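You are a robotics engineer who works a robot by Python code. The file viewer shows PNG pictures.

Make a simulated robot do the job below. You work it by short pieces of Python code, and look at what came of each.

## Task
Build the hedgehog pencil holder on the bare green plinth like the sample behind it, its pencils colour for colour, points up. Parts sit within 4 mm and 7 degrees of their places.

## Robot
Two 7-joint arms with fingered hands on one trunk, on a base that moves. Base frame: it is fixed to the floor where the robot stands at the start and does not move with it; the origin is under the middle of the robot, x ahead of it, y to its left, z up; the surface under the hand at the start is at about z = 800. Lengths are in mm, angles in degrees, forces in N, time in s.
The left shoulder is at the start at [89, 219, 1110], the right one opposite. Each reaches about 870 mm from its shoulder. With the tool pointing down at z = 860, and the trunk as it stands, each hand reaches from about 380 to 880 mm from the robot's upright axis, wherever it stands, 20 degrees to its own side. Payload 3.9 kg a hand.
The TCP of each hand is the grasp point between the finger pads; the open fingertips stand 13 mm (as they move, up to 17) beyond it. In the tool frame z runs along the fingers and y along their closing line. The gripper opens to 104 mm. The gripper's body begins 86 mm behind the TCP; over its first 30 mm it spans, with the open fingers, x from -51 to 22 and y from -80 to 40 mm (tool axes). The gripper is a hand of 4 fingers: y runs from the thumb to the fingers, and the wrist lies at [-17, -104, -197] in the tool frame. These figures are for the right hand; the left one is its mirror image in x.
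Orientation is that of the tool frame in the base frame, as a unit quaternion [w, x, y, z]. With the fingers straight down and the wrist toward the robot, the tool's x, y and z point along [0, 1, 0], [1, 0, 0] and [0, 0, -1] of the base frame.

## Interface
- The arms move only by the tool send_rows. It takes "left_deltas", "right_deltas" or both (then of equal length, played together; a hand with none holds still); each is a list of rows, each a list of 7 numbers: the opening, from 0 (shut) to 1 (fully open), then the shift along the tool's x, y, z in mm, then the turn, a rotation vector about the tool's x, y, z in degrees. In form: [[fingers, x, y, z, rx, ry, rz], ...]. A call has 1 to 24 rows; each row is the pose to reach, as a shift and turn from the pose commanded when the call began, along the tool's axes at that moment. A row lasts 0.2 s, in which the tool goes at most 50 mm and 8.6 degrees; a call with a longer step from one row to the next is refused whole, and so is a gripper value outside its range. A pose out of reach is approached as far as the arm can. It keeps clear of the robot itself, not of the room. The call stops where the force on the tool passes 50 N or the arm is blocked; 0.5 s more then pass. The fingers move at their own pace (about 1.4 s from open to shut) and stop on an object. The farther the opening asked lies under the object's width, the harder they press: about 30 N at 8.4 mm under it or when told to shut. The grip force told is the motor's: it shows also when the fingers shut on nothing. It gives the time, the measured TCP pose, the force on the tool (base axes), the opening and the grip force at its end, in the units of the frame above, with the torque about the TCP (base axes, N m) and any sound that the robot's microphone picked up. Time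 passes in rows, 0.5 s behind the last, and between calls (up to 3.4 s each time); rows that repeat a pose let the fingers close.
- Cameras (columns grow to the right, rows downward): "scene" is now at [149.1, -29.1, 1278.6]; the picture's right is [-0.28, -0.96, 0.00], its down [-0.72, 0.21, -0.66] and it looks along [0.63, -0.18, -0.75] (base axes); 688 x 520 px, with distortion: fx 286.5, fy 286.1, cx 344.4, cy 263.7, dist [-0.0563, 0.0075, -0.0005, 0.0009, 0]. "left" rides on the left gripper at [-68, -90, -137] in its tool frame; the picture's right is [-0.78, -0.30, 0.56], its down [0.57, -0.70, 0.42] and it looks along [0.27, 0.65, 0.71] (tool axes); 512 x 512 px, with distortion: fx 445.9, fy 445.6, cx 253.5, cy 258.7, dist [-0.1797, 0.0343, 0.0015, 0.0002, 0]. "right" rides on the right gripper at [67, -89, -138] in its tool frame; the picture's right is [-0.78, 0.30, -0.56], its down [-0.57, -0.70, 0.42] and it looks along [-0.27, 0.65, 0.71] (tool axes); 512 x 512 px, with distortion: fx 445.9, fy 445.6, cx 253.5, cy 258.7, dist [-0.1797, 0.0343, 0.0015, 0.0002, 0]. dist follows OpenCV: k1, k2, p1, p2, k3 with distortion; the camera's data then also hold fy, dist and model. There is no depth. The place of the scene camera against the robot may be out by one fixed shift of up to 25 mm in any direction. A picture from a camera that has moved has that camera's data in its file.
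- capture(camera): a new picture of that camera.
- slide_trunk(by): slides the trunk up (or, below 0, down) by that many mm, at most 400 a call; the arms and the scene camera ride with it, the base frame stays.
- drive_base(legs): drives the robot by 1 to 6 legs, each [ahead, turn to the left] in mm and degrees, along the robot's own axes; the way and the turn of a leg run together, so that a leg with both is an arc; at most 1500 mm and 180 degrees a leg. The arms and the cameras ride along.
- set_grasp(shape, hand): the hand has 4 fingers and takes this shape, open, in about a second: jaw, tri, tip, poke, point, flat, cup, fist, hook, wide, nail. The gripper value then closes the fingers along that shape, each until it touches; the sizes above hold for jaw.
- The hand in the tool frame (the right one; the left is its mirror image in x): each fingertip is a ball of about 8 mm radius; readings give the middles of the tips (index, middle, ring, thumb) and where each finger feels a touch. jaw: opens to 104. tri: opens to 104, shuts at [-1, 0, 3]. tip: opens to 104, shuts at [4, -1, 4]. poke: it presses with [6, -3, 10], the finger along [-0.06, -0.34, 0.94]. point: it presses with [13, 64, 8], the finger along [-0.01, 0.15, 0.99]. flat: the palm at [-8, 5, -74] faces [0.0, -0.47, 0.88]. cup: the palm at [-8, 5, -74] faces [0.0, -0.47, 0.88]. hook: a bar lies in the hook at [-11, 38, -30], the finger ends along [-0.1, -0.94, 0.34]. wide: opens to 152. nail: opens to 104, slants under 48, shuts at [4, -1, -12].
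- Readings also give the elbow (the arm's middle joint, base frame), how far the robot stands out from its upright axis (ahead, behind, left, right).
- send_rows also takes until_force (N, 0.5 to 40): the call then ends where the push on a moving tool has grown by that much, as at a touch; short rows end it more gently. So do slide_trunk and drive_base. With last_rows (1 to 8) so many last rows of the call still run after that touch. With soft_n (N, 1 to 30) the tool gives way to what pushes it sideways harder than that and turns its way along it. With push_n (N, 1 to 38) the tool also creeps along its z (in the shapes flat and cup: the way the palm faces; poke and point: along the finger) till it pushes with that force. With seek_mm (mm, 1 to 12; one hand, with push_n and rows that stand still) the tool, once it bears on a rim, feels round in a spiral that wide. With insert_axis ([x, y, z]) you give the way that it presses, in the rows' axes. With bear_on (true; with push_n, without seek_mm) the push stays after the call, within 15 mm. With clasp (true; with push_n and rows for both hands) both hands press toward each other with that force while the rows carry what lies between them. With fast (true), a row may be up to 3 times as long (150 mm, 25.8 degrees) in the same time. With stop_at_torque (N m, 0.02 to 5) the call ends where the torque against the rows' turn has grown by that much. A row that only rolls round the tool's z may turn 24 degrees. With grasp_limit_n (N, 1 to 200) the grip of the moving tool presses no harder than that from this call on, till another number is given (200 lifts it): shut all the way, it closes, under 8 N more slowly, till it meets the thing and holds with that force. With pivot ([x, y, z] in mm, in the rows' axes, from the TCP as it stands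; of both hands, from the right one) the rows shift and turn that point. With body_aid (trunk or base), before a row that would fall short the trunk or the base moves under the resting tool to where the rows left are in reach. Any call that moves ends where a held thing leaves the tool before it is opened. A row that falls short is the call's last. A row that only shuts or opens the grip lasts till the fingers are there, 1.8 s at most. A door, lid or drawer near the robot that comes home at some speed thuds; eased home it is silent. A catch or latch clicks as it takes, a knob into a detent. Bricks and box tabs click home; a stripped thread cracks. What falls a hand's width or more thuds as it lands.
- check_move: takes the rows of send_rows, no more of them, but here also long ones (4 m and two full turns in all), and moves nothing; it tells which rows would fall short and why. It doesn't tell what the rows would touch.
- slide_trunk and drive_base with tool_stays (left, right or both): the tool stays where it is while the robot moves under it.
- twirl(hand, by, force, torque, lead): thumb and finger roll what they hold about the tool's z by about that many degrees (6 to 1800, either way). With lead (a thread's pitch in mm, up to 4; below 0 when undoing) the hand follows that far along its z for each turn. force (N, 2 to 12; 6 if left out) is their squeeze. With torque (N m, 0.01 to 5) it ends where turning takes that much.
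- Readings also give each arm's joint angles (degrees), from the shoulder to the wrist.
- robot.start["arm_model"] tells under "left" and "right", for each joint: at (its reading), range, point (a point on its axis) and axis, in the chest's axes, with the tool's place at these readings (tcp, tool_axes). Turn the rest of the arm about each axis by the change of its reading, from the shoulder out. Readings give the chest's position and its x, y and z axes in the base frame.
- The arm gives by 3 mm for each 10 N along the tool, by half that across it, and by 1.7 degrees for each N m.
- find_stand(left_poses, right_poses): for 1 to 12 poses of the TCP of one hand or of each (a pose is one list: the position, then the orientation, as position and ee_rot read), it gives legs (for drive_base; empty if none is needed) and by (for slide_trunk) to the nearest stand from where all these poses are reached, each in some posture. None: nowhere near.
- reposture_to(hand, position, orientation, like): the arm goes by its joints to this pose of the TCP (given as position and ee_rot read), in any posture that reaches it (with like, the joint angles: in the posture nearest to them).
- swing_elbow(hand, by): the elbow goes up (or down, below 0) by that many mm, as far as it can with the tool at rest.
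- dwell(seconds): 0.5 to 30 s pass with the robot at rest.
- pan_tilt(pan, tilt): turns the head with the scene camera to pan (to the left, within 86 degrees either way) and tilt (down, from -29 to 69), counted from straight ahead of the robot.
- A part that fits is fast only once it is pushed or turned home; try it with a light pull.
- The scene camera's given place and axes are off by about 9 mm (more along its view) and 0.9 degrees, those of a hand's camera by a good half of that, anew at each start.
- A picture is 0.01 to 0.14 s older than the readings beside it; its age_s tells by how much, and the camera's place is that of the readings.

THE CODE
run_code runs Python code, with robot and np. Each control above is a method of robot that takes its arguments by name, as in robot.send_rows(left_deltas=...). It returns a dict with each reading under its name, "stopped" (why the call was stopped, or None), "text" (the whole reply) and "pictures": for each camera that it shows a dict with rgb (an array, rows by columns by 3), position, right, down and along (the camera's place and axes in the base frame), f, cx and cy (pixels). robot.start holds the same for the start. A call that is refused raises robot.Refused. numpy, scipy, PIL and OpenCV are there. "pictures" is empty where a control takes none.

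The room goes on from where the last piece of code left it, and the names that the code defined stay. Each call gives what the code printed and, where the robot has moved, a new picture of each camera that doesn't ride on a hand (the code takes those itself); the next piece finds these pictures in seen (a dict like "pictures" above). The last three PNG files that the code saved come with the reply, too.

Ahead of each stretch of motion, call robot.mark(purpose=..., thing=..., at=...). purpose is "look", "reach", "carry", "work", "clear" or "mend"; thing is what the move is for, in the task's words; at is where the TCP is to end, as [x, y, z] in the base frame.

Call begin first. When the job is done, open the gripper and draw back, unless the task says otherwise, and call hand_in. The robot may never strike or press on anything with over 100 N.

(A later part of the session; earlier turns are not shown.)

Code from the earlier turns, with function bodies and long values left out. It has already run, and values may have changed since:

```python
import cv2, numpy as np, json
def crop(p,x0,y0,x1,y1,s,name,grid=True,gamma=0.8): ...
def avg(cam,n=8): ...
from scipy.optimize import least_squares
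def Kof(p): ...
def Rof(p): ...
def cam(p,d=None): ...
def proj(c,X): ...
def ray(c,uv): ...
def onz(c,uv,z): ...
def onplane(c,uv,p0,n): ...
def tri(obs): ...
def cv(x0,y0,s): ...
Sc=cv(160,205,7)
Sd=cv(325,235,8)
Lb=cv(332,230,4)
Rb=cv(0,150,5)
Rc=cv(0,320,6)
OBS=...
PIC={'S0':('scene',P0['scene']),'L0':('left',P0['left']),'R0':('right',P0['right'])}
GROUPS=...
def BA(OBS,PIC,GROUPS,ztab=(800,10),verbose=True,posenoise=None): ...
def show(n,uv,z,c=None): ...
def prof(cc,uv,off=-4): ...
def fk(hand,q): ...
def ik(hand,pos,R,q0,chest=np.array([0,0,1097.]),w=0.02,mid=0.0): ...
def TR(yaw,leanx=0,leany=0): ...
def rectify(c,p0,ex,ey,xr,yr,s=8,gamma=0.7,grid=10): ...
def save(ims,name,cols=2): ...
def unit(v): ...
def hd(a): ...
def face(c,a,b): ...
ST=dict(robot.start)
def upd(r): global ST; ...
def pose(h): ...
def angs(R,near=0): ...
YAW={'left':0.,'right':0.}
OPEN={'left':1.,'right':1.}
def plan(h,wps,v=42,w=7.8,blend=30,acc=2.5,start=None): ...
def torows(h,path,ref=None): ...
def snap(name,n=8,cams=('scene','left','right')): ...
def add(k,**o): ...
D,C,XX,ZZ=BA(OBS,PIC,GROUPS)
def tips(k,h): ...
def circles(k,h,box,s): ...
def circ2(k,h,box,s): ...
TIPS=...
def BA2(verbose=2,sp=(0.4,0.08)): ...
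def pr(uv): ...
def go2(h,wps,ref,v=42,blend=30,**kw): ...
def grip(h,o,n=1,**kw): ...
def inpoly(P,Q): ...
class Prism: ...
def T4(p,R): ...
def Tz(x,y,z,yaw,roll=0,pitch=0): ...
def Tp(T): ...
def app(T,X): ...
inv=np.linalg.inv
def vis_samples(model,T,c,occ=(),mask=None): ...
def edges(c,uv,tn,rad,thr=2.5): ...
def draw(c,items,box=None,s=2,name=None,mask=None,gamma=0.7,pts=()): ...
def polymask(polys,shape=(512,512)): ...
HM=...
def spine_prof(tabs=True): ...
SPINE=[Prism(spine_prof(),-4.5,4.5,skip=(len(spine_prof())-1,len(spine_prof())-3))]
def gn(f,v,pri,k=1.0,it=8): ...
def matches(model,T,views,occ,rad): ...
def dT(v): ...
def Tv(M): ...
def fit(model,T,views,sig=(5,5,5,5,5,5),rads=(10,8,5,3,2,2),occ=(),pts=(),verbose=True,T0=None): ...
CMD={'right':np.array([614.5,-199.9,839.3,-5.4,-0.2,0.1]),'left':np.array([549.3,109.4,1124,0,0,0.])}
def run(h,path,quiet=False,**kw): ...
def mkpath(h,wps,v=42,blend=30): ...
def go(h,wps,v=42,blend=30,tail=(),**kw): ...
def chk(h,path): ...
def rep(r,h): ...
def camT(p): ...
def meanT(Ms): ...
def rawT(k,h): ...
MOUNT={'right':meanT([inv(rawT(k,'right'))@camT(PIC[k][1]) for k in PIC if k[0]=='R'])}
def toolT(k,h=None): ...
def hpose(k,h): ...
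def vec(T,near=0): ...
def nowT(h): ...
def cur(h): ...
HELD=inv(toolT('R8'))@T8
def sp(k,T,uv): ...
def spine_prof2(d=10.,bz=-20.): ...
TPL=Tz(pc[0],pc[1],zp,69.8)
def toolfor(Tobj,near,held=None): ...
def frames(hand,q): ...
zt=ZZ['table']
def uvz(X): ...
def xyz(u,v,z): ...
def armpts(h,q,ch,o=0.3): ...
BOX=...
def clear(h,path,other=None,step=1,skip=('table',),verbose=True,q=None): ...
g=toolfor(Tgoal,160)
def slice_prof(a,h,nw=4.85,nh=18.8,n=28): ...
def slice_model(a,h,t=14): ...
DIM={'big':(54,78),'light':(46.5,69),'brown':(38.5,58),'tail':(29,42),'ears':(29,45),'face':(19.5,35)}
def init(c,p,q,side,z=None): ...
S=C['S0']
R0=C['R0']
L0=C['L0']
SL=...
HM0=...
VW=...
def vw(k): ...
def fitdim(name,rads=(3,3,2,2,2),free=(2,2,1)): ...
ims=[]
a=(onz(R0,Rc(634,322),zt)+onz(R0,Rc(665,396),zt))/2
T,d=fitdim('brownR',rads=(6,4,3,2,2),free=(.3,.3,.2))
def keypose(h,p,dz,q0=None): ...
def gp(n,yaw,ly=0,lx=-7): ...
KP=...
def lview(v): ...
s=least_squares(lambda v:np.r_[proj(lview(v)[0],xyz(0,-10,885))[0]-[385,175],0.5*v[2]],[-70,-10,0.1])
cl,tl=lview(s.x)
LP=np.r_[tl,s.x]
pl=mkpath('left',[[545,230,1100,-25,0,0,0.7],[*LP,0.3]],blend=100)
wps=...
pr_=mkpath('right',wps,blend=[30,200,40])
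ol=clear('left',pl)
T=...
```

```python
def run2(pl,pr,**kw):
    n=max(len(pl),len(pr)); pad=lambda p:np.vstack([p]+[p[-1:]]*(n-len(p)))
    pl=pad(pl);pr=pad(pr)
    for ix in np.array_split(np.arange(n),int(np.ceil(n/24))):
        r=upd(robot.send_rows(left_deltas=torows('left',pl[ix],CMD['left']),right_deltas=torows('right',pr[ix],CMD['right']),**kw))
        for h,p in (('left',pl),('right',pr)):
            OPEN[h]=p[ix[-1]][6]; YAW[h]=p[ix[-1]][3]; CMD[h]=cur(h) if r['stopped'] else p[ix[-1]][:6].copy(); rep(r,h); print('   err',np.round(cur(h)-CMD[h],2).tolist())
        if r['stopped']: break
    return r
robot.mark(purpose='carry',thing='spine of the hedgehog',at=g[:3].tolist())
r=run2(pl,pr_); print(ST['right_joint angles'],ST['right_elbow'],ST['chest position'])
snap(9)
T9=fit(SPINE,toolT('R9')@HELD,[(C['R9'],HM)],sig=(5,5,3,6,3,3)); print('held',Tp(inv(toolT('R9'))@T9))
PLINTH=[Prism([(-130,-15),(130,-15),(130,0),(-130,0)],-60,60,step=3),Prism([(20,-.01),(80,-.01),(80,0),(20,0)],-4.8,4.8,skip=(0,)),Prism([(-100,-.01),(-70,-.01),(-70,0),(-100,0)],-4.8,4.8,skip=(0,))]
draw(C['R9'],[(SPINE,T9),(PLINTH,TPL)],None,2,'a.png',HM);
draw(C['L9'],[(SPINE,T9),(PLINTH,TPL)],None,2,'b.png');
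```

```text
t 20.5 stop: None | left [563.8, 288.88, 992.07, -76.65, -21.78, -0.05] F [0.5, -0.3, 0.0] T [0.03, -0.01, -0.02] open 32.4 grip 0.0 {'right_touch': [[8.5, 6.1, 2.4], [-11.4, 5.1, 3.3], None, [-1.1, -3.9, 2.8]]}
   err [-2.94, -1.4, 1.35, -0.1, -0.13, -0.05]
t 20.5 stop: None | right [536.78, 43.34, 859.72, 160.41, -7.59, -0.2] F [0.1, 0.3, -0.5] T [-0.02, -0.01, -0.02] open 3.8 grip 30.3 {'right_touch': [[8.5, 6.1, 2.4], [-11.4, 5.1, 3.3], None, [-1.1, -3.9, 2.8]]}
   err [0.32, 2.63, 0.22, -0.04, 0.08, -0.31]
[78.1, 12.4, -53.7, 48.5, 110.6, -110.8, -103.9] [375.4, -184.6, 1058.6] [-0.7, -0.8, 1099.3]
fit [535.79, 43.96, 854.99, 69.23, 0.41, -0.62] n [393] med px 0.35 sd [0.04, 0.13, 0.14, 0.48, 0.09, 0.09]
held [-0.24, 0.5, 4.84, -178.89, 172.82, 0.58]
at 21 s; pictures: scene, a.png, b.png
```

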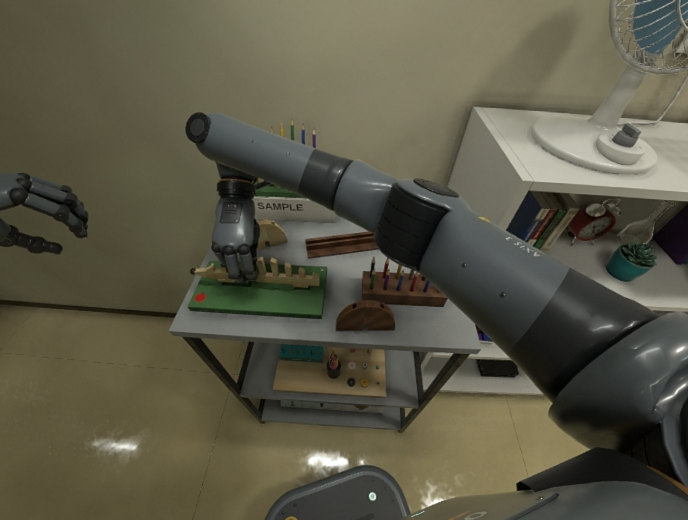

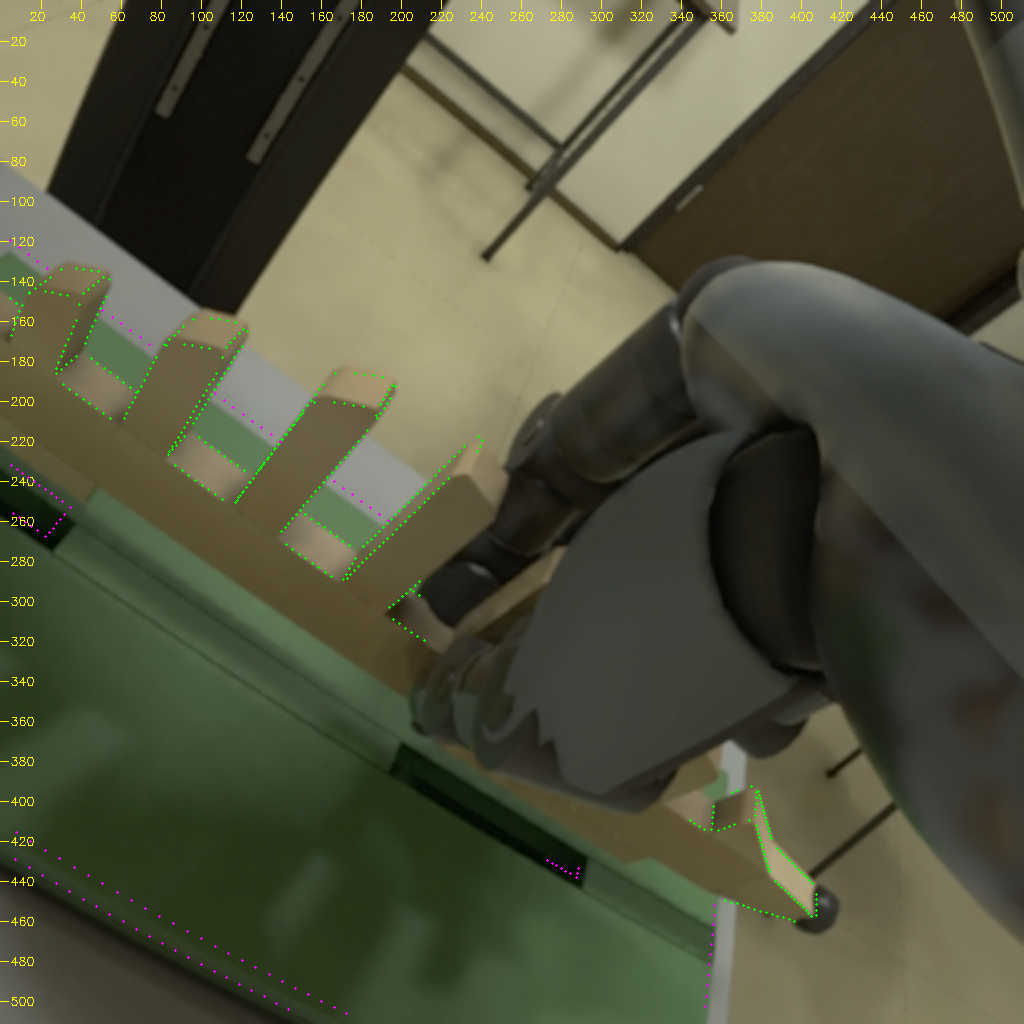

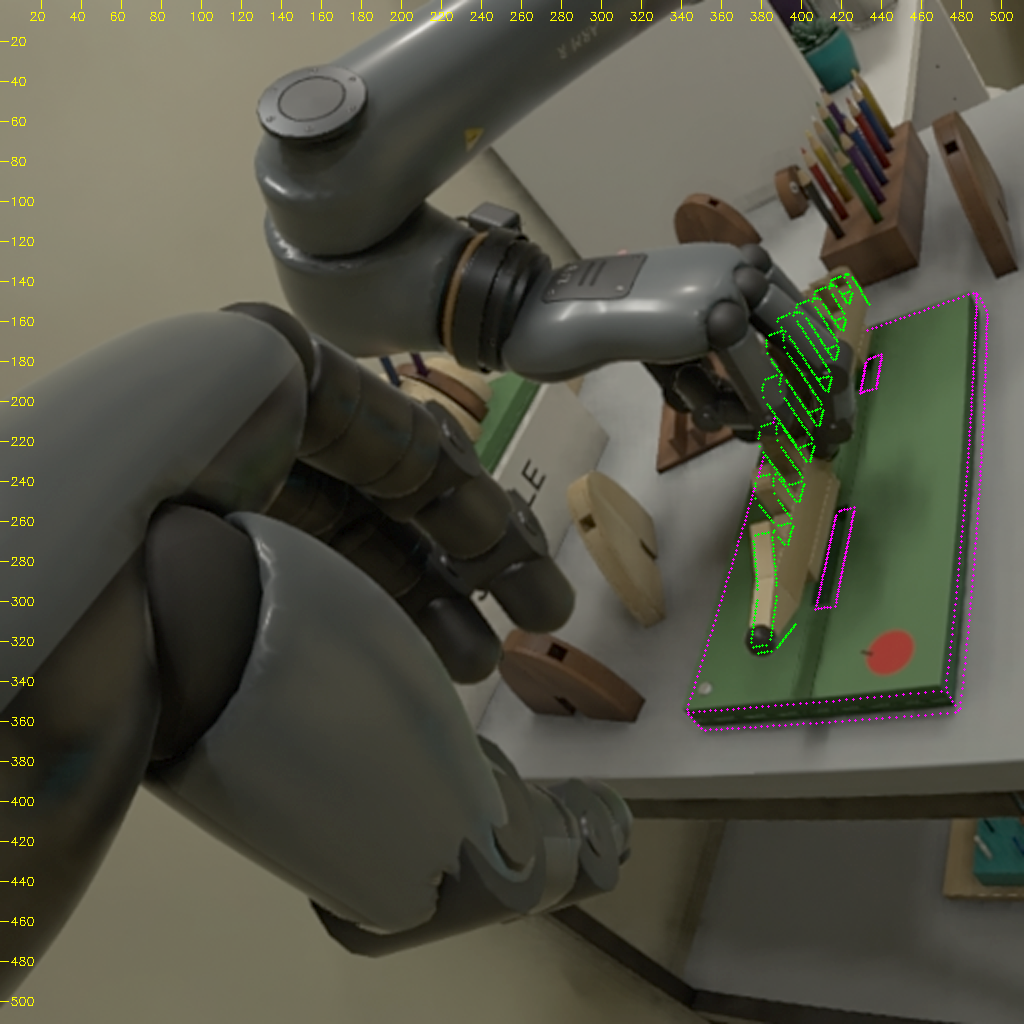

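```python
crop(C['L9']['rgb'],330,120,512,380,5,'a.png',gamma=0.65)
save([crop(C['R9']['rgb'],0,200,110,300,6,'tmp0.jpg',gamma=0.55),crop(C['R9']['rgb'],180,350,310,460,5,'tmp0.jpg',gamma=0.55),crop(C['R9']['rgb'],300,400,430,512,5,'tmp0.jpg',gamma=0.55),crop(C['L9']['rgb'],240,220,350,370,4,'tmp0.jpg',gamma=0.6)],'b.png')
crop(C['S9']['rgb'],180,235,335,325,8,'c.png',gamma=0.65);
```

```text
at 21 s; pictures: a.png, b.png, c.png
```

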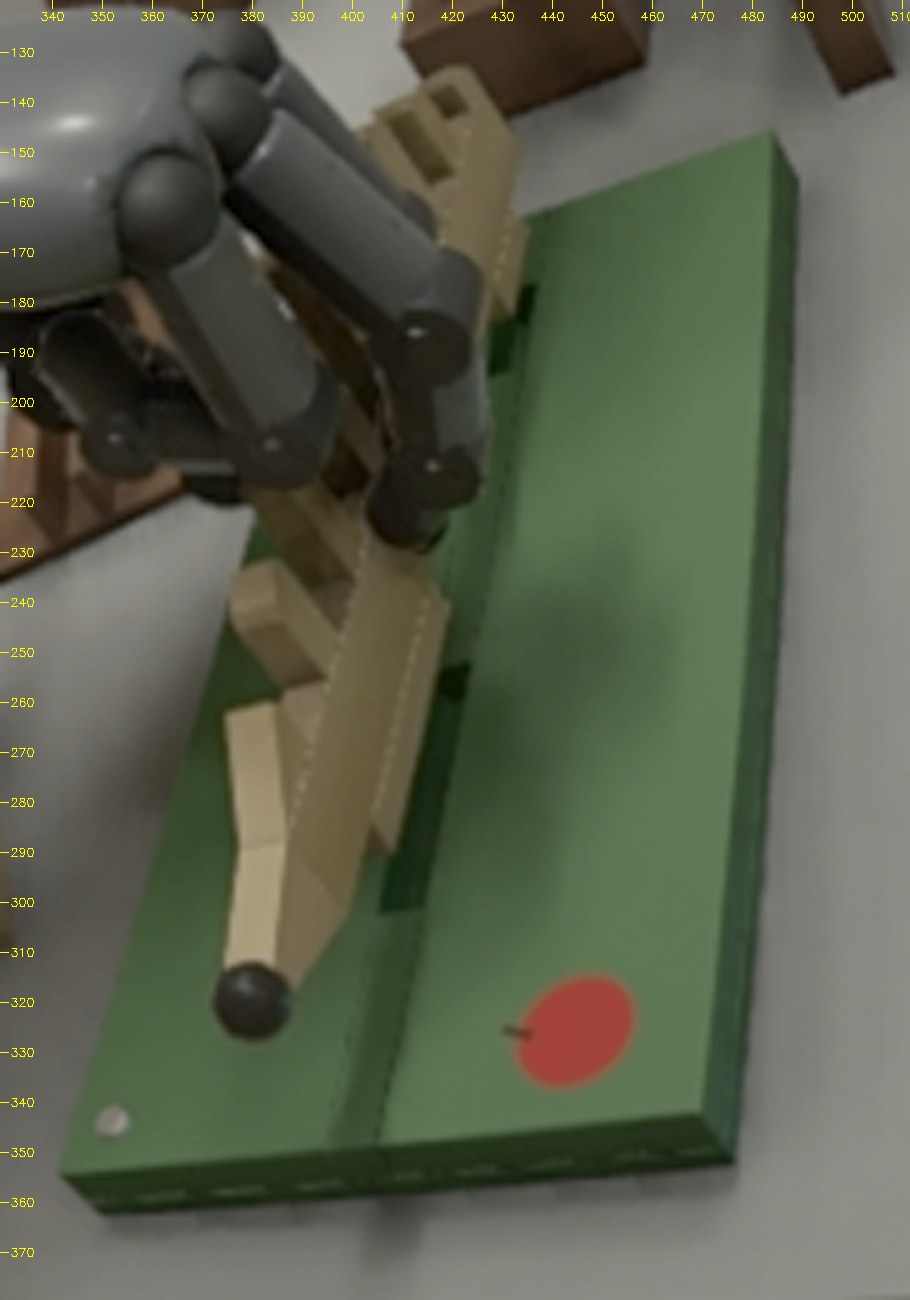

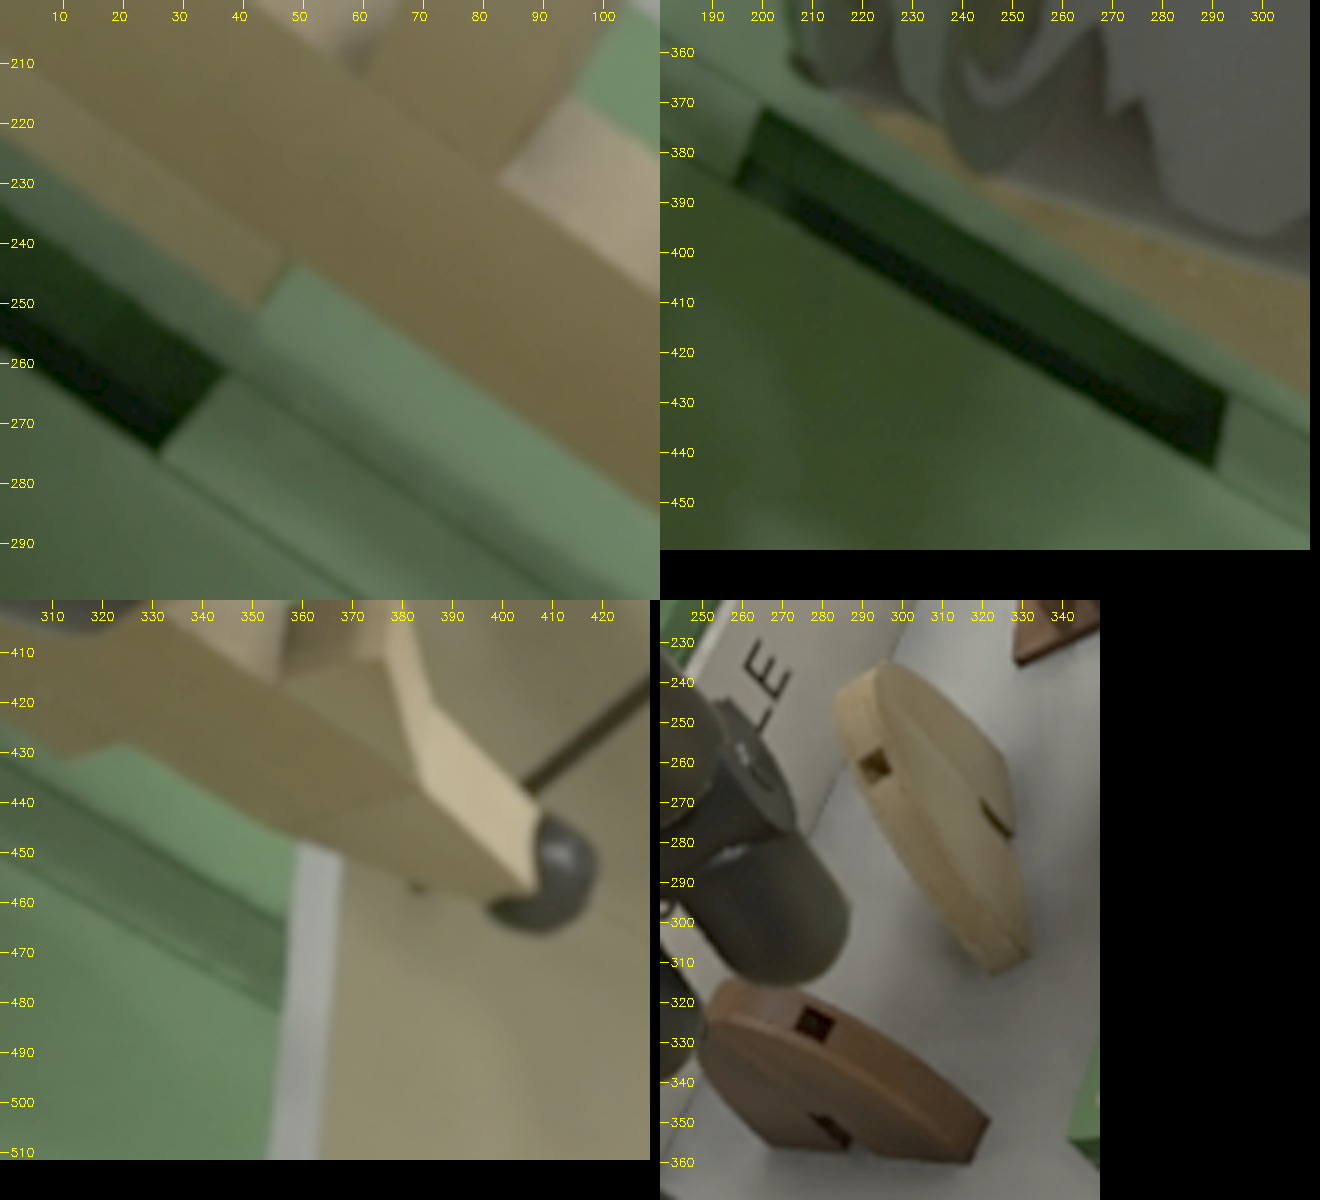

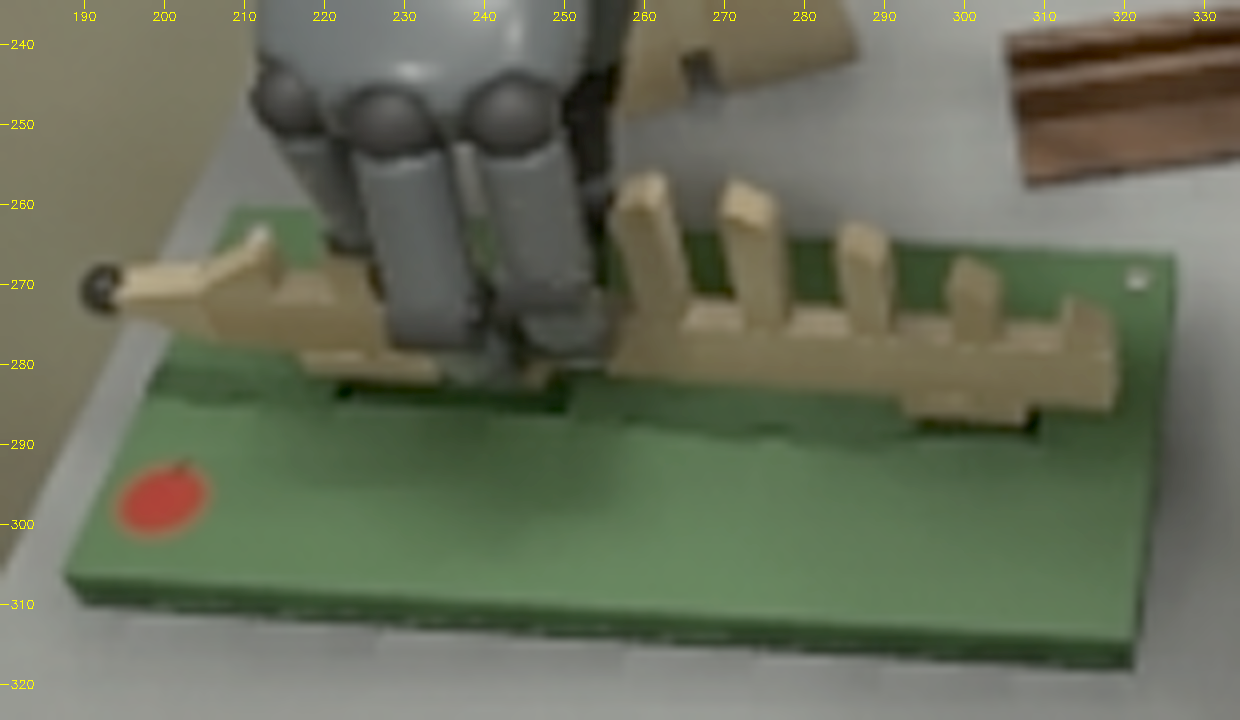

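```python
l=cv(330,120,5); r1=cv(0,200,6); r2=cv(180,350,5); r3=cv(300,400,5); l2=cv(240,220,4); s9=cv(180,235,8)
add('slotA_NR',R9=r2(100,105),L9=l(471,660)); add('slotA_FL',R9=r2(556,473),L9=l(378,914))
add('slotA_FR',R9=r2(75,185),L0=Lb(681,714),S0=Sc(638,544)); add('slotA_NL',R9=r2(570,393),L9=l(423,908),L0=Lb(429,803),S0=Sc(430,558))
add('slotB_NL',R9=r1(233,373),L9=l(509,371),S0=Sc(942,586)); add('slotB_FL',R9=r1(158,457),S0=Sc(945,562)); add('slotB_NR',L9=l(537,282),S0=Sc(1047,591))
add('pl_FL',L9=l(58,1174),S9=s9(232,207)); add('pl_NL',L9=l(700,1112),S9=s9(62,574)); add('pl_NR',L9=l(772,128),S9=s9(1135,641),S0=Sc(1132,767)); add('pl_FR',S9=s9(1177,255),S0=Sc(1168,431),L9=None) 
OBS.pop('pl_FR')
add('pl_screwL',L9=l(113,1120)); add('pl_apple',L9=l(575,1031),S9=s9(162,500))
add('nose9',R9=r3(538,273),L9=l(252,1001),S9=s9(102,288))
add('bl_h',L9=l2(814-660,1024-600)); add('ll_h1',L9=l2(876-660,766-600)); add('bl_NR',L9=l2(991-660,1119-600)); add('ll_L',L9=l2(1031-660,958-600))
GROUPS['plinth']+=['slotA_FR','slotA_NL','slotB_NL','slotB_FL','slotB_NR','pl_NR']
TIPS.append(('L9','left',0,tuple(l2(779-660,915-600))))
BA2(1,sp=(0.7,0.1))
for k in GROUPS['plinth']+['nose9']: print(k,XX[k],uvz(XX[k]))
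```

```text
scene [-7.64, 0.22, 4.8, 0.18, 1.16, -0.11] +- [2.23, 2.34, 2.17, 0.18, 0.21, 0.14]
left [-3.92, -2.64, 4.69, -0.05, -0.28, 0.07] +- [1.65, 1.51, 1.77, 0.18, 0.17, 0.13]
right [5.87, 5.36, -1.6, -0.34, 0.5, -0.38] +- [1.47, 1.25, 1.56, 0.19, 0.15, 0.13]
tip offset [0.5 0.2 3. ] {'table': 799.8, 'plinth': 815.0, 'splinth': 883.8, 'gap': 833.9} [2.1 1.9 2.2 2.3] cost 65.0 198
{'S0': [-0.07, -0.04, -0.12, 0.02, -0.01, -0.02], 'L0': [-0.04, -0.29, 0.41, -0.03, -0.06, -0.06], 'R0': [0.13, -0.1, 0.48, -0.04, 0.03, 0.04], 'S1': [0.05, 0.14, 0.03, -0.03, 0.01, 0.0], 'R1': [0.41, 0.09, -0.41, -0.01, 0.05, 0.03], 'R2': [0.16, 1.24, 0.05, -0.04, -0.02, -0.03], 'S9': [-0.01, -0.11, 0.1, 0.02, 0.01, 0.01], 'L9': [-0.07, 0.21, -0.32, 0.02, 0.05, 0.07], 'R9': [-0.57, -0.94, -0.14, 0.08, -0.04, -0.06]}
slotB_NL [506.  -32.  815.4] {'R9': 0.4, 'L9': 2.0, 'S0': 0.6}
pl_FL [633.  132.4 814.9] [ 59.9 129.4 814.9]
pl_apple [536.1 148.7 815.2] [-36.7 111.2 815.2]
pl_NL [521.4 172.7 814.7] [-58.7 128.7 814.7]
slotA_FL [564.6 104.7 815. ] [  5.3  79.7 815. ]
slotA_NR [535.7  51.  814.9] [ -3.3  19.3 814.9]
slotA_FR [544.4  48.1 815.1] [  5.9  19.7 815.1]
slotA_NL [555.9 107.8 814.9] [ -3.9  79.6 814.9]
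slotB_NL [506.  -32.  815.4] [ -2.4 -68.8 815.4]
slotB_FL [514.2 -35.3 814.9] [  6.3 -69.  814.9]
slotB_NR [494.7 -61.2 815. ] [  -3.  -100.1  815. ]
pl_NR [432.8 -70.4 814.8] [ -57.9 -130.1  814.8]
nose9 [574.9 150.2 851.5] [ -0.7 126.  851.5]
at 21 s; pictures: none, as the robot has not moved
```

```python
class Wire:
    def __init__(s,loops,step=1.5):
        X=[];T=[]
        for L in loops:
            L=np.array(L,float)
            for a,b in zip(L[:-1],L[1:]):
                n=np.linalg.norm(b-a); m=max(1,int((n-2)/step)) if n>4 else 1
                for t in ((np.linspace(1.2,n-1.2,m) if m>1 else [n/2])): X.append(a+(b-a)*t/n); T.append((b-a)/n)
        s.X=np.array(X);s.T=np.array(T)
    def samples(s,eye): return s.X,s.T
    def hides(s,X,eye): return np.zeros(len(X),bool)
def rect(x0,x1,w,z=0.02): return [(x0,-w,z),(x1,-w,z),(x1,w,z),(x0,w,z),(x0,-w,z)]
zt=ZZ['table']; zp=ZZ['plinth']
PLINTH=[Prism([(-130,-15),(130,-15),(130,0),(-130,0)],-60,60,skip=(0,),step=3),Wire([rect(20,80,4.6),rect(-100,-70,4.6)])]
TPL=fit(PLINTH,Tz(533,31,zp,69.8),[(C['S0'],None),(C['L0'],None)],sig=(3,3,.1,.05,.05,1),rads=(3,2,2))
def spine_prof3(bz=-18.6,d=8.):
    tops=[(6,11.5),(16.3,21.6),(26,31.2),(35.4,41),(42.5,39.5),(35.5,33),(28.5,26),(21.3,18.6)]
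    P=[(-130,bz)]
    for i,(h0,h1) in enumerate(tops):
        x=-130+25*i
        P+=([(x,0),(x,h0-2.5),(x+1.1,h0)] if i else [(x,h0-0.5)])+[(x+8.9,h1),(x+10,h1-2.5),(x+10,0)]
    P+=[(70,0),(70,9.5),(71.1,12),(92,-1.3),(115,-6),(115,-10),(91.5,bz)]
    n=len(P)
    return P+[(69.5,bz),(69.5,bz-d),(10.5,bz-d),(10.5,bz),(-80.5,bz),(-80.5,bz-d),(-109.5,bz-d),(-109.5,bz)],n
P_,n_=spine_prof3(); SPINE=[Prism(P_,-4.5,4.5,skip=(n_-3,))]
ML9=polymask([[(0,0),(380,0),(385,125),(420,160),(430,180),(428,230),(400,234),(370,222),(330,200),(330,512),(0,512)]])
MS9=polymask([[(205,150),(262,150),(258,282),(226,286)]],(520,688))
def register(k,mask,occ=(),sig=(1.5,1.5,1.5,.15,.15,.15),rads=(4,3,2,2),items=None):
    "corrects camera k so that the plinth (and other fixed things) lie where they are known to"
    c=C[k]; items=items or [(PLINTH,TPL)]; Tc=T4(c['t'],c['R']); v=np.zeros(6); sig=np.array(sig)
    def mk(v): T=Tc@dT(v); d=dict(c); d['t']=T[:3,3]; d['R']=T[:3,:3]; return d
    for rad in rads:
        cc=mk(v); Ms=[]
        for j,(m,T) in enumerate(items): Ms+=[(app(T,X),q,nr,w) for _,X,q,nr,w in matches(m,T,[(cc,mask)],list(occ)+[it for i,it in enumerate(items) if i!=j],rad)]
        W,q,nr,w=[np.concatenate([m[i] for m in Ms]) for i in range(4)]
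        f=lambda v:np.sum((proj(mk(v),W)-q)*nr,1)*w/0.6
        v,H=gn(f,v,lambda v:v/sig*3,max(0.9,rad/2))
    C[k]=mk(v); print('reg',k,np.round(v,2).tolist(),'n',len(w),'med %.2f'%(np.median(abs(f(v)))*.6))
T9=fit(SPINE,T9,[(C['R9'],HM),(C['L9'],ML9),(C['S9'],MS9)],sig=(3,3,3,3,3,3),rads=(5,3,2,2))
for k,m in (('R9',HM),('L9',ML9),('S9',MS9)): register(k,m,[(SPINE,T9)])
for views in ([('R9',HM)],[('L9',ML9),('S9',MS9)],[('R9',HM),('L9',ML9),('S9',MS9)]):
    T=fit(SPINE,T9,[(C[k],m) for k,m in views],sig=(3,3,3,3,3,3),rads=(3,2,2)); print('  rel',Tp(inv(TPL)@T),'tabs',app(inv(TPL)@T,[[69.5,0,-26.6],[-109.5,0,-26.6]]).round(2).tolist())
T9=T
draw(C['R9'],[(SPINE,T9),(PLINTH,TPL)],(0,120,440,512),3,'a.png',HM);
draw(C['L9'],[(SPINE,T9),(PLINTH,TPL)],(330,120,512,380),5,'b.png',ML9);
```

```text
fit [532.8, 31.16, 814.98, 70.05, 0.0, -0.0] n [430, 206] med px 0.10 sd [0.23, 0.2, 0.1, 0.05, 0.05, 0.16]
fit [534.31, 42.89, 856.99, 69.22, 0.41, -0.94] n [305, 324, 549] med px 0.25 sd [0.08, 0.09, 0.11, 0.22, 0.07, 0.06]
reg R9 [0.31, -0.91, -1.93, 0.06, 0.01, 0.05] n 91 med 0.25
reg L9 [-0.34, 0.21, -1.37, 0.02, -0.01, -0.01] n 350 med 0.13
reg S9 [-0.11, 0.03, -0.37, 0.0, -0.02, -0.0] n 325 med 0.09
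fit [534.18, 42.95, 857.97, 70.02, 0.08, 0.14] n [293] med px 0.27 sd [0.08, 0.17, 0.19, 0.3, 0.12, 0.11]
  rel [11.55, 2.73, 42.98, -0.02, 0.08, 0.15] tabs [[80.98, 2.74, 16.21], [-98.02, 2.81, 16.66]]
fit [533.67, 42.29, 858.3, 69.19, 3.33, -0.72] n [330, 583] med px 0.14 sd [0.27, 0.21, 0.29, 0.55, 0.17, 0.13]
  rel [10.76, 2.98, 43.31, -0.86, 3.33, -0.72] tabs [[80.6, 3.48, 17.63], [-98.37, 6.15, 15.38]]
fit [533.85, 42.24, 857.85, 69.23, 0.46, -0.87] n [309, 332, 583] med px 0.24 sd [0.07, 0.09, 0.1, 0.25, 0.07, 0.06]
  rel [10.77, 2.8, 42.87, -0.81, 0.46, -0.87] tabs [[80.67, 2.02, 17.33], [-98.3, 4.55, 14.61]]
at 21 s; pictures: a.png, b.png
```

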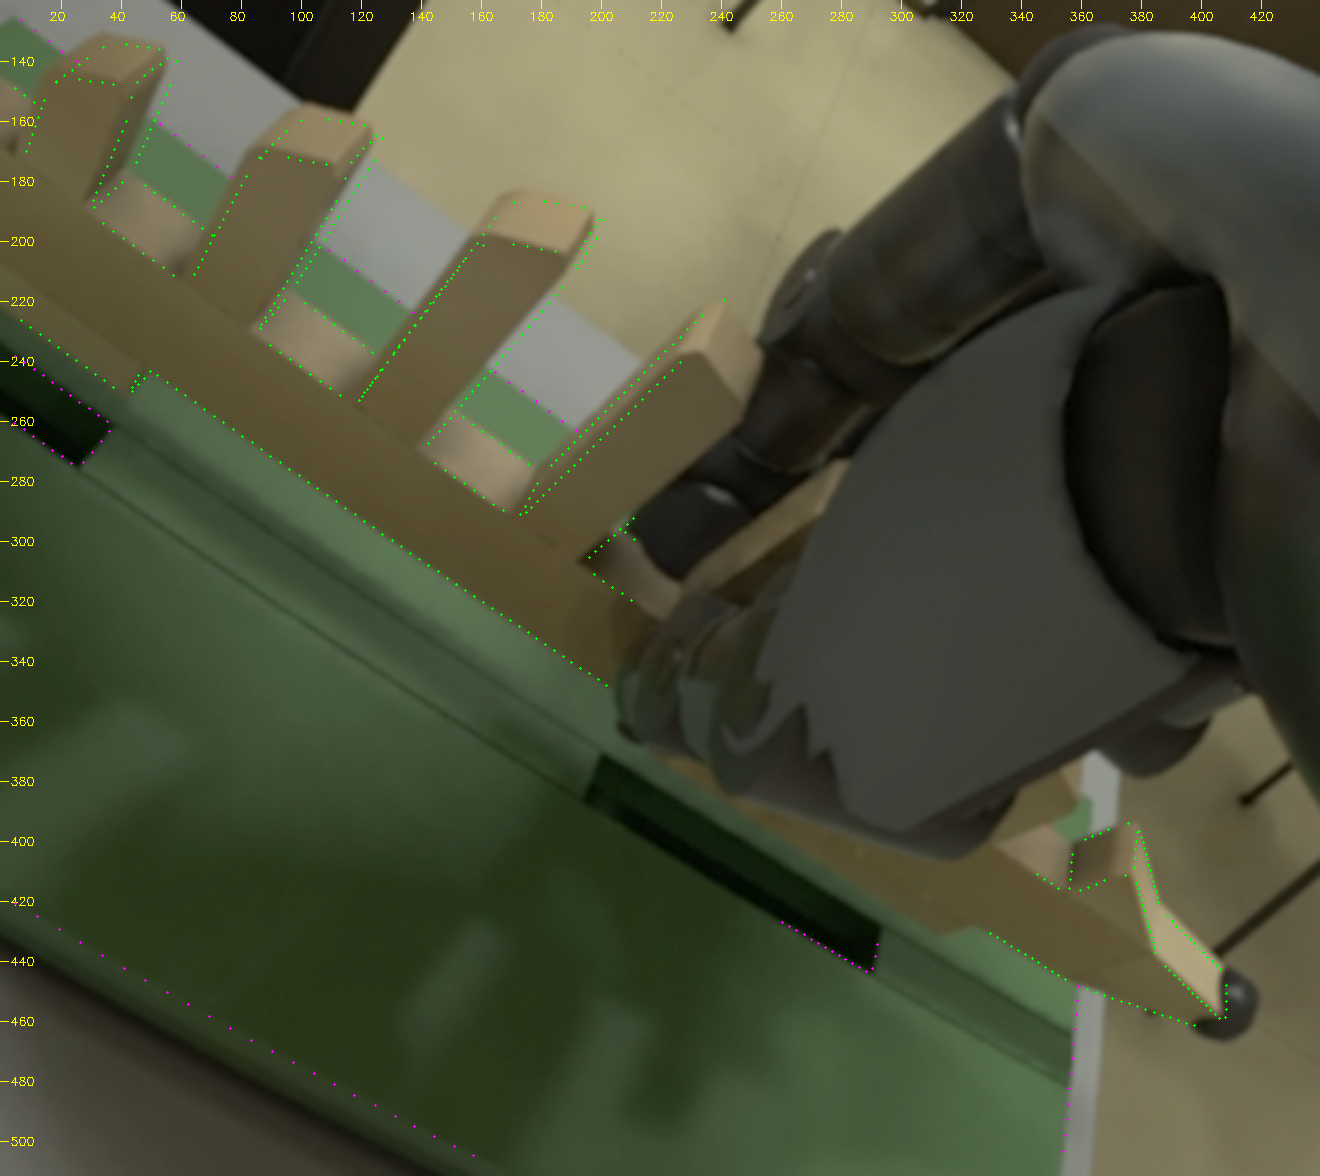

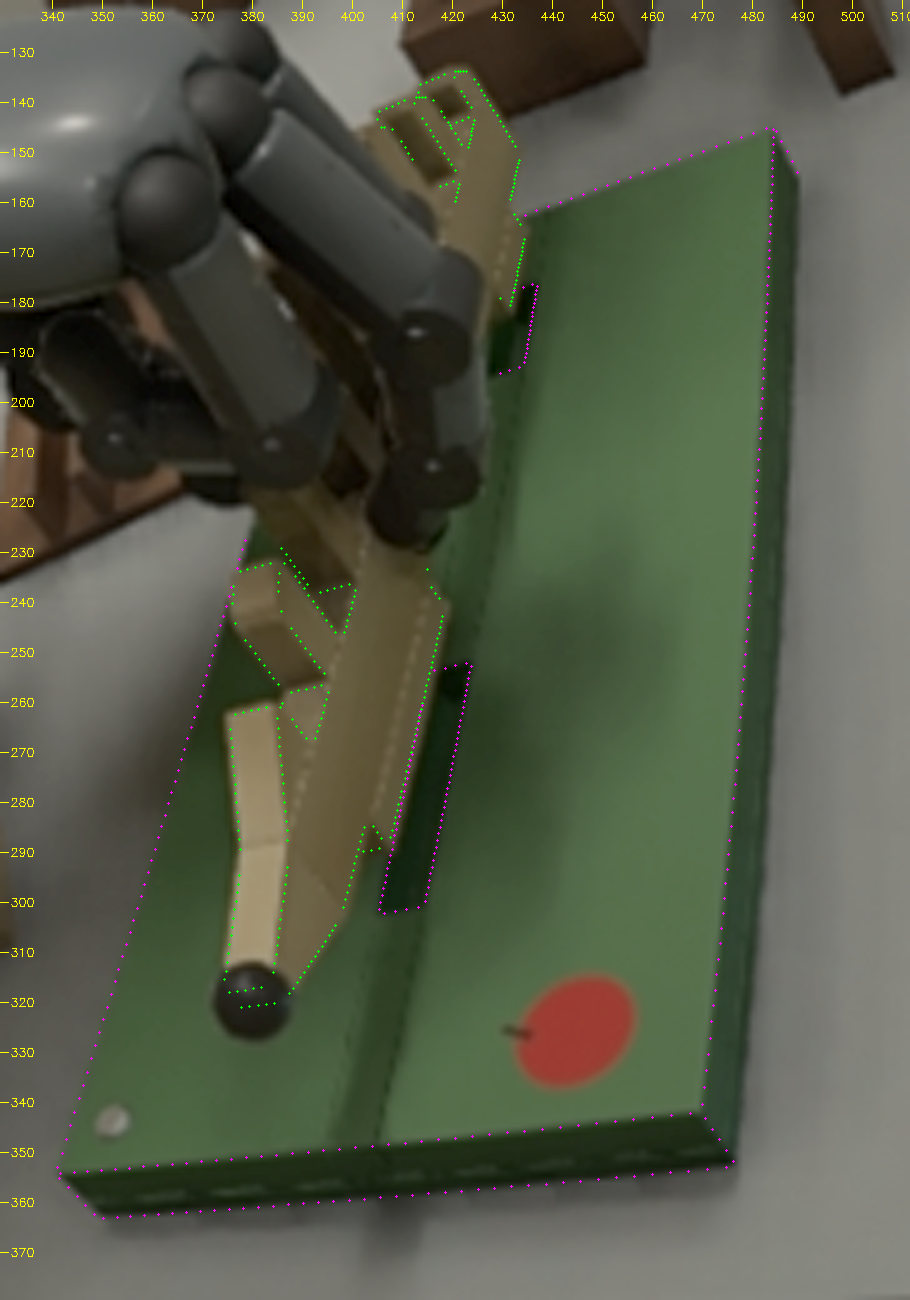

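```python
P_,n_=spine_prof3(); P_=P_[:n_]+[(x+1.3,z) for x,z in P_[n_:]]; SPINE=[Prism(P_,-4.5,4.5,skip=(n_-3,n_-4,n_-2)[:1])]
HM2=polymask([[(512,160),(440,140),(375,122),(335,135),(318,160),(275,190),(250,215),(246,255),(225,272),(205,290),(212,312),(200,345),(200,368),(240,385),(315,412),(345,385),(395,382),(425,372),(460,425),(512,480)]])
T9=fit(SPINE,T9@dT([-1.3,0,0,0,0,0]),[(C['R9'],HM2),(C['L9'],ML9),(C['S9'],MS9)],sig=(3,3,3,3,3,3),rads=(3,2,2))
def tabs(T): M=inv(TPL)@T; print('  rel',Tp(M),'tab ends',app(M,[[70.8,0,-26.6],[-108.2,0,-26.6]]).round(2).tolist())
tabs(T9)
def correct(h,Tnow,Tgoal,k=None):
    "commanded pose that moves the held thing from Tnow to Tgoal"
    c=CMD[h]; return vec(Tgoal@inv(Tnow)@T4(c[:3],TR(*c[3:6])),c[3])
SPG=TPL@T4([8.7,0,18.6],np.eye(3))
t=correct('right',T9,T4([0,0,11],np.eye(3))@SPG); print(CMD['right'],t)
H9=inv(T4(C['R9']['t'],C['R9']['R']))@T9
r=go('right',[[*t,0]],v=8)
snap(10)
T10=T4(C['R10']['t'],C['R10']['R'])@H9
def shiftmask(m,dx,dy): return m|np.roll(np.roll(m,dy,0),dx,1)
ML=shiftmask(ML9,8,12); MS=shiftmask(MS9,2,6)
T10=fit(SPINE,T10,[(C['R10'],HM2),(C['L10'],ML),(C['S10'],MS)],sig=(3,3,3,3,3,3),rads=(5,3,2))
for k,m in (('R10',HM2),('L10',ML),('S10',MS)): register(k,m,[(SPINE,T10)])
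T10=fit(SPINE,T10,[(C['R10'],HM2),(C['L10'],ML),(C['S10'],MS)],sig=(3,3,3,3,3,3),rads=(3,2,2)); tabs(T10)
draw(C['R10'],[(SPINE,T10),(PLINTH,TPL)],(0,120,440,512),3,'a.png',HM2);
draw(C['L10'],[(SPINE,T10),(PLINTH,TPL)],(330,120,512,380),5,'b.png',ML);
```

```text
fit [533.82, 41.08, 858.26, 69.23, 0.56, -0.84] n [539, 332, 585] med px 0.27 sd [0.03, 0.07, 0.08, 0.18, 0.05, 0.05]
  rel [9.67, 2.43, 43.28, -0.82, 0.56, -0.84] tab ends [[80.85, 1.67, 17.72], [-98.11, 4.23, 15.09]]
[536.5  40.7 859.5 160.4  -7.7   0.1] [538.4  39.  845.8 161.3  -7.1   1. ]
t 21.3 stop: None | right [538.46, 40.86, 846.57, 160.92, -6.99, 0.6] F [0.5, 0.4, -0.8] T [-0.03, 0.01, 0.0] open 3.8 grip 30.2 {'right_touch': [[8.1, 5.4, 3.4], [-10.5, 4.8, 2.5], None, [-0.7, -2.5, 2.6]]}
   err [0.05, 1.84, 0.72, -0.33, 0.15, -0.36]
fit [536.45, 40.44, 843.25, 69.6, -0.26, -0.04] n [538, 306, 536] med px 0.24 sd [0.04, 0.07, 0.09, 0.17, 0.06, 0.05]
reg R10 [0.09, -1.85, -1.32, 0.07, -0.02, 0.05] n 114 med 0.12
reg L10 [-0.05, 0.39, -1.52, 0.03, 0.03, 0.02] n 303 med 0.09
reg S10 [-0.11, -0.15, -0.32, 0.02, -0.02, -0.01] n 286 med 0.09
fit [535.62, 40.47, 843.91, 69.69, 1.05, -0.15] n [290, 307, 542] med px 0.21 sd [0.07, 0.1, 0.11, 0.26, 0.07, 0.06]
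  rel [9.71, 0.52, 28.93, -0.35, 1.05, -0.14] tab ends [[80.58, 0.57, 2.51], [-98.42, 1.68, 2.06]]
at 21 s; pictures: scene, a.png, b.png
```

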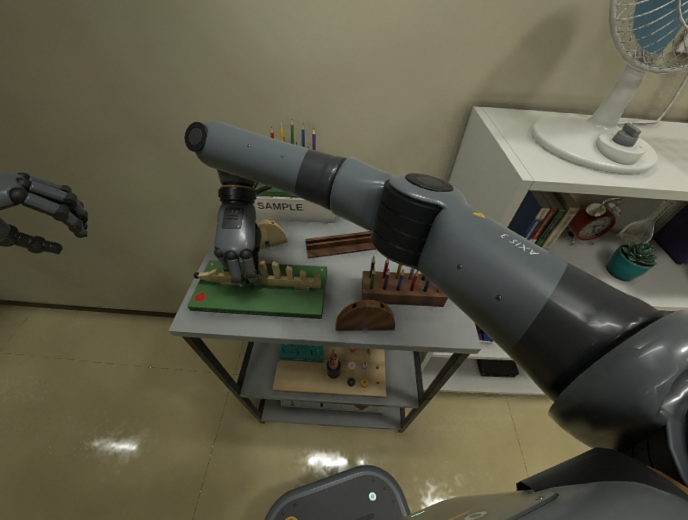

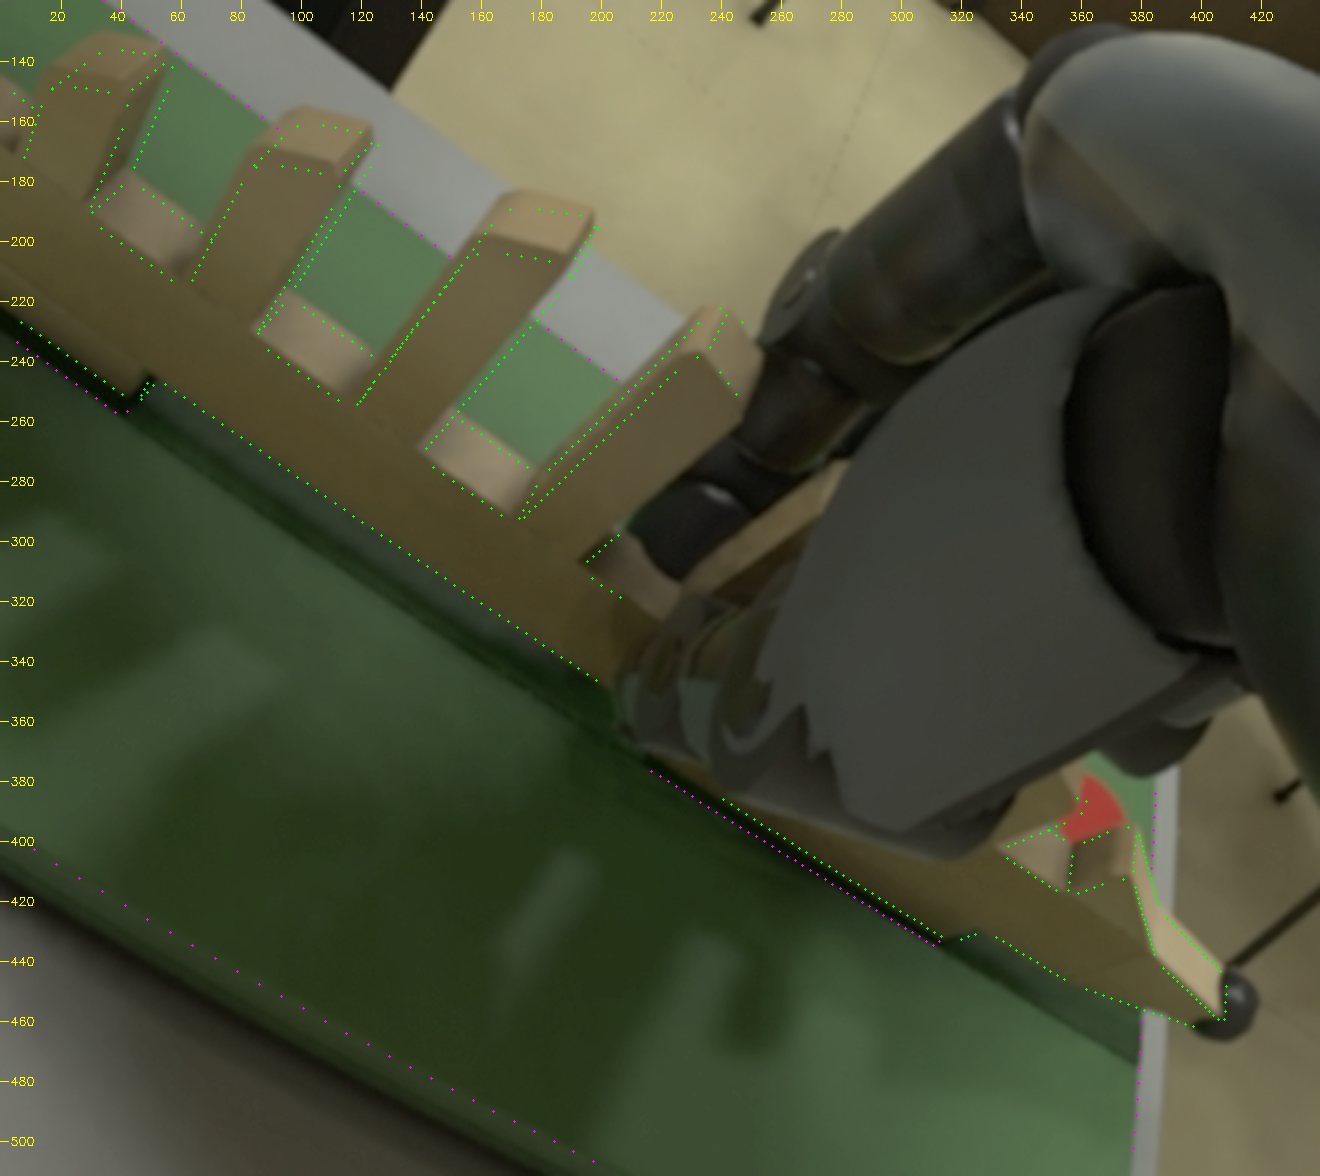

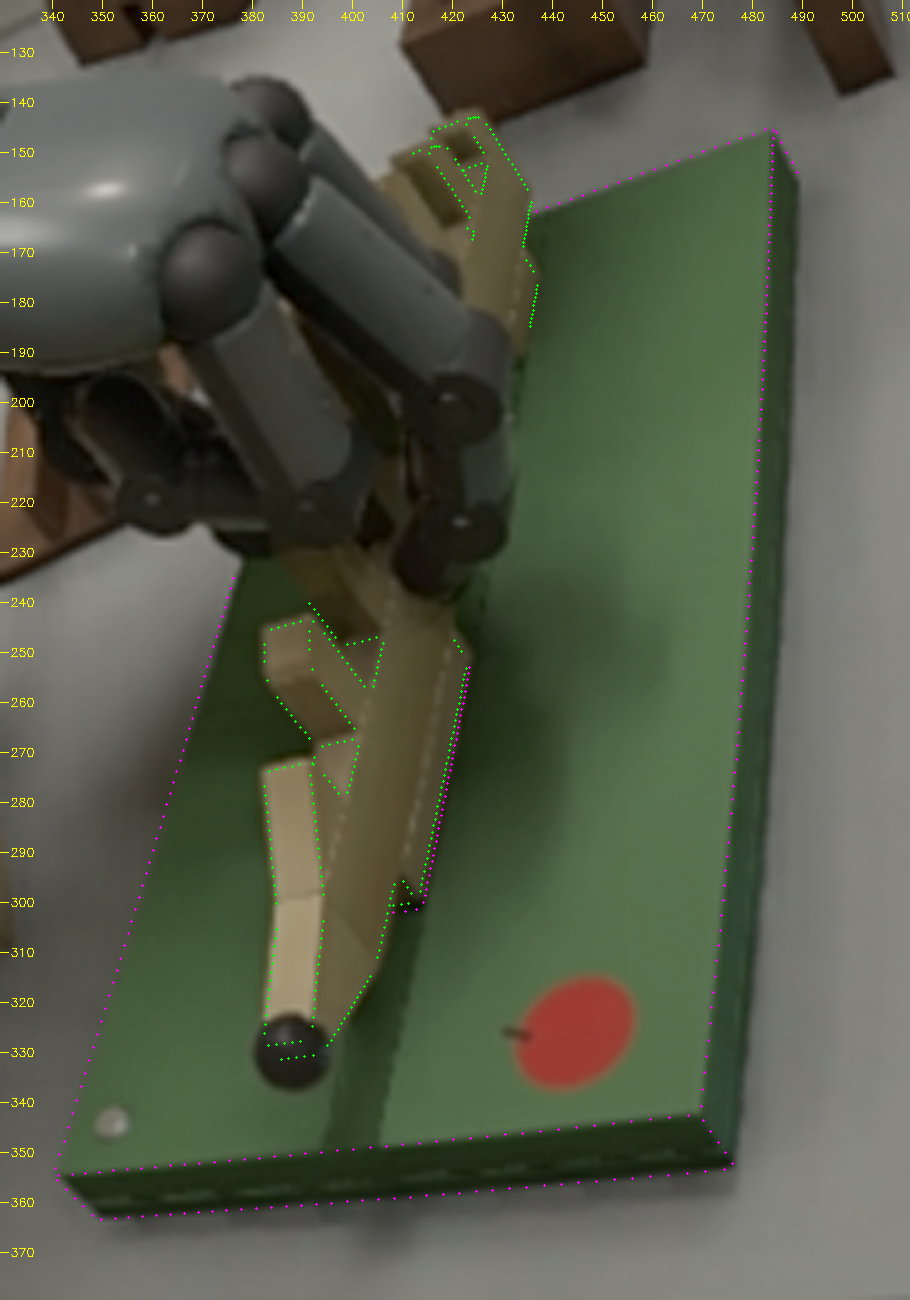

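```python
Tr=T4(C['R10']['t'],C['R10']['R'])@inv(T4(cam(PIC['R9'][1])['t'],cam(PIC['R9'][1])['R']))
Ta=fit(SPINE,T10@dT([-1.3,0,0,0,0,0]),[(C['R10'],HM2)],sig=(3,3,3,3,3,3),rads=(8,5,3,2,2)); tabs(Ta)
Tb=fit(SPINE,Ta,[(C['R10'],HM2),(C['L10'],ML),(C['S10'],MS)],sig=(3,3,3,3,3,3),rads=(4,3,2,2)); tabs(Tb)
Tc=fit(SPINE,Ta,[(C['R10'],HM2),(C['L10'],ML)],sig=(3,3,3,3,3,3),rads=(4,3,2,2)); tabs(Tc)
it=[(SPINE,Tb),(PLINTH,TPL)]
save([draw(C['R10'],it,(0,205,80,285),8,None,HM2,gamma=0.45),draw(C['R10'],it,(270,385,350,465),8,None,HM2,gamma=0.45),draw(C['L10'],it,(390,240,460,320),8,None,ML,gamma=0.5),draw(C['L10'],it,(400,135,470,215),8,None,ML,gamma=0.5)],'a.png')
draw(C['S10'],it,(185,250,330,300),9,'b.png',MS);
```

```text
fit [535.5, 39.19, 845.02, 69.64, -0.36, 0.04] n [538] med px 0.31 sd [0.04, 0.1, 0.11, 0.19, 0.07, 0.07]
  rel [8.46, 0.2, 30.04, -0.4, -0.36, 0.04] tab ends [[79.24, -0.46, 3.39], [-99.76, 0.8, 3.52]]
fit [535.33, 39.27, 844.76, 69.64, -0.22, 0.05] n [539, 312, 549] med px 0.25 sd [0.03, 0.07, 0.08, 0.18, 0.05, 0.05]
  rel [8.49, 0.39, 29.77, -0.4, -0.22, 0.05] tab ends [[79.26, -0.21, 3.11], [-99.74, 1.05, 3.28]]
fit [535.37, 39.25, 844.82, 69.65, -0.22, 0.06] n [543, 310] med px 0.34 sd [0.04, 0.07, 0.09, 0.18, 0.06, 0.05]
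  rel [8.48, 0.34, 29.83, -0.39, -0.23, 0.06] tab ends [[79.25, -0.25, 3.16], [-99.75, 0.98, 3.35]]
at 21 s; pictures: a.png, b.png
```

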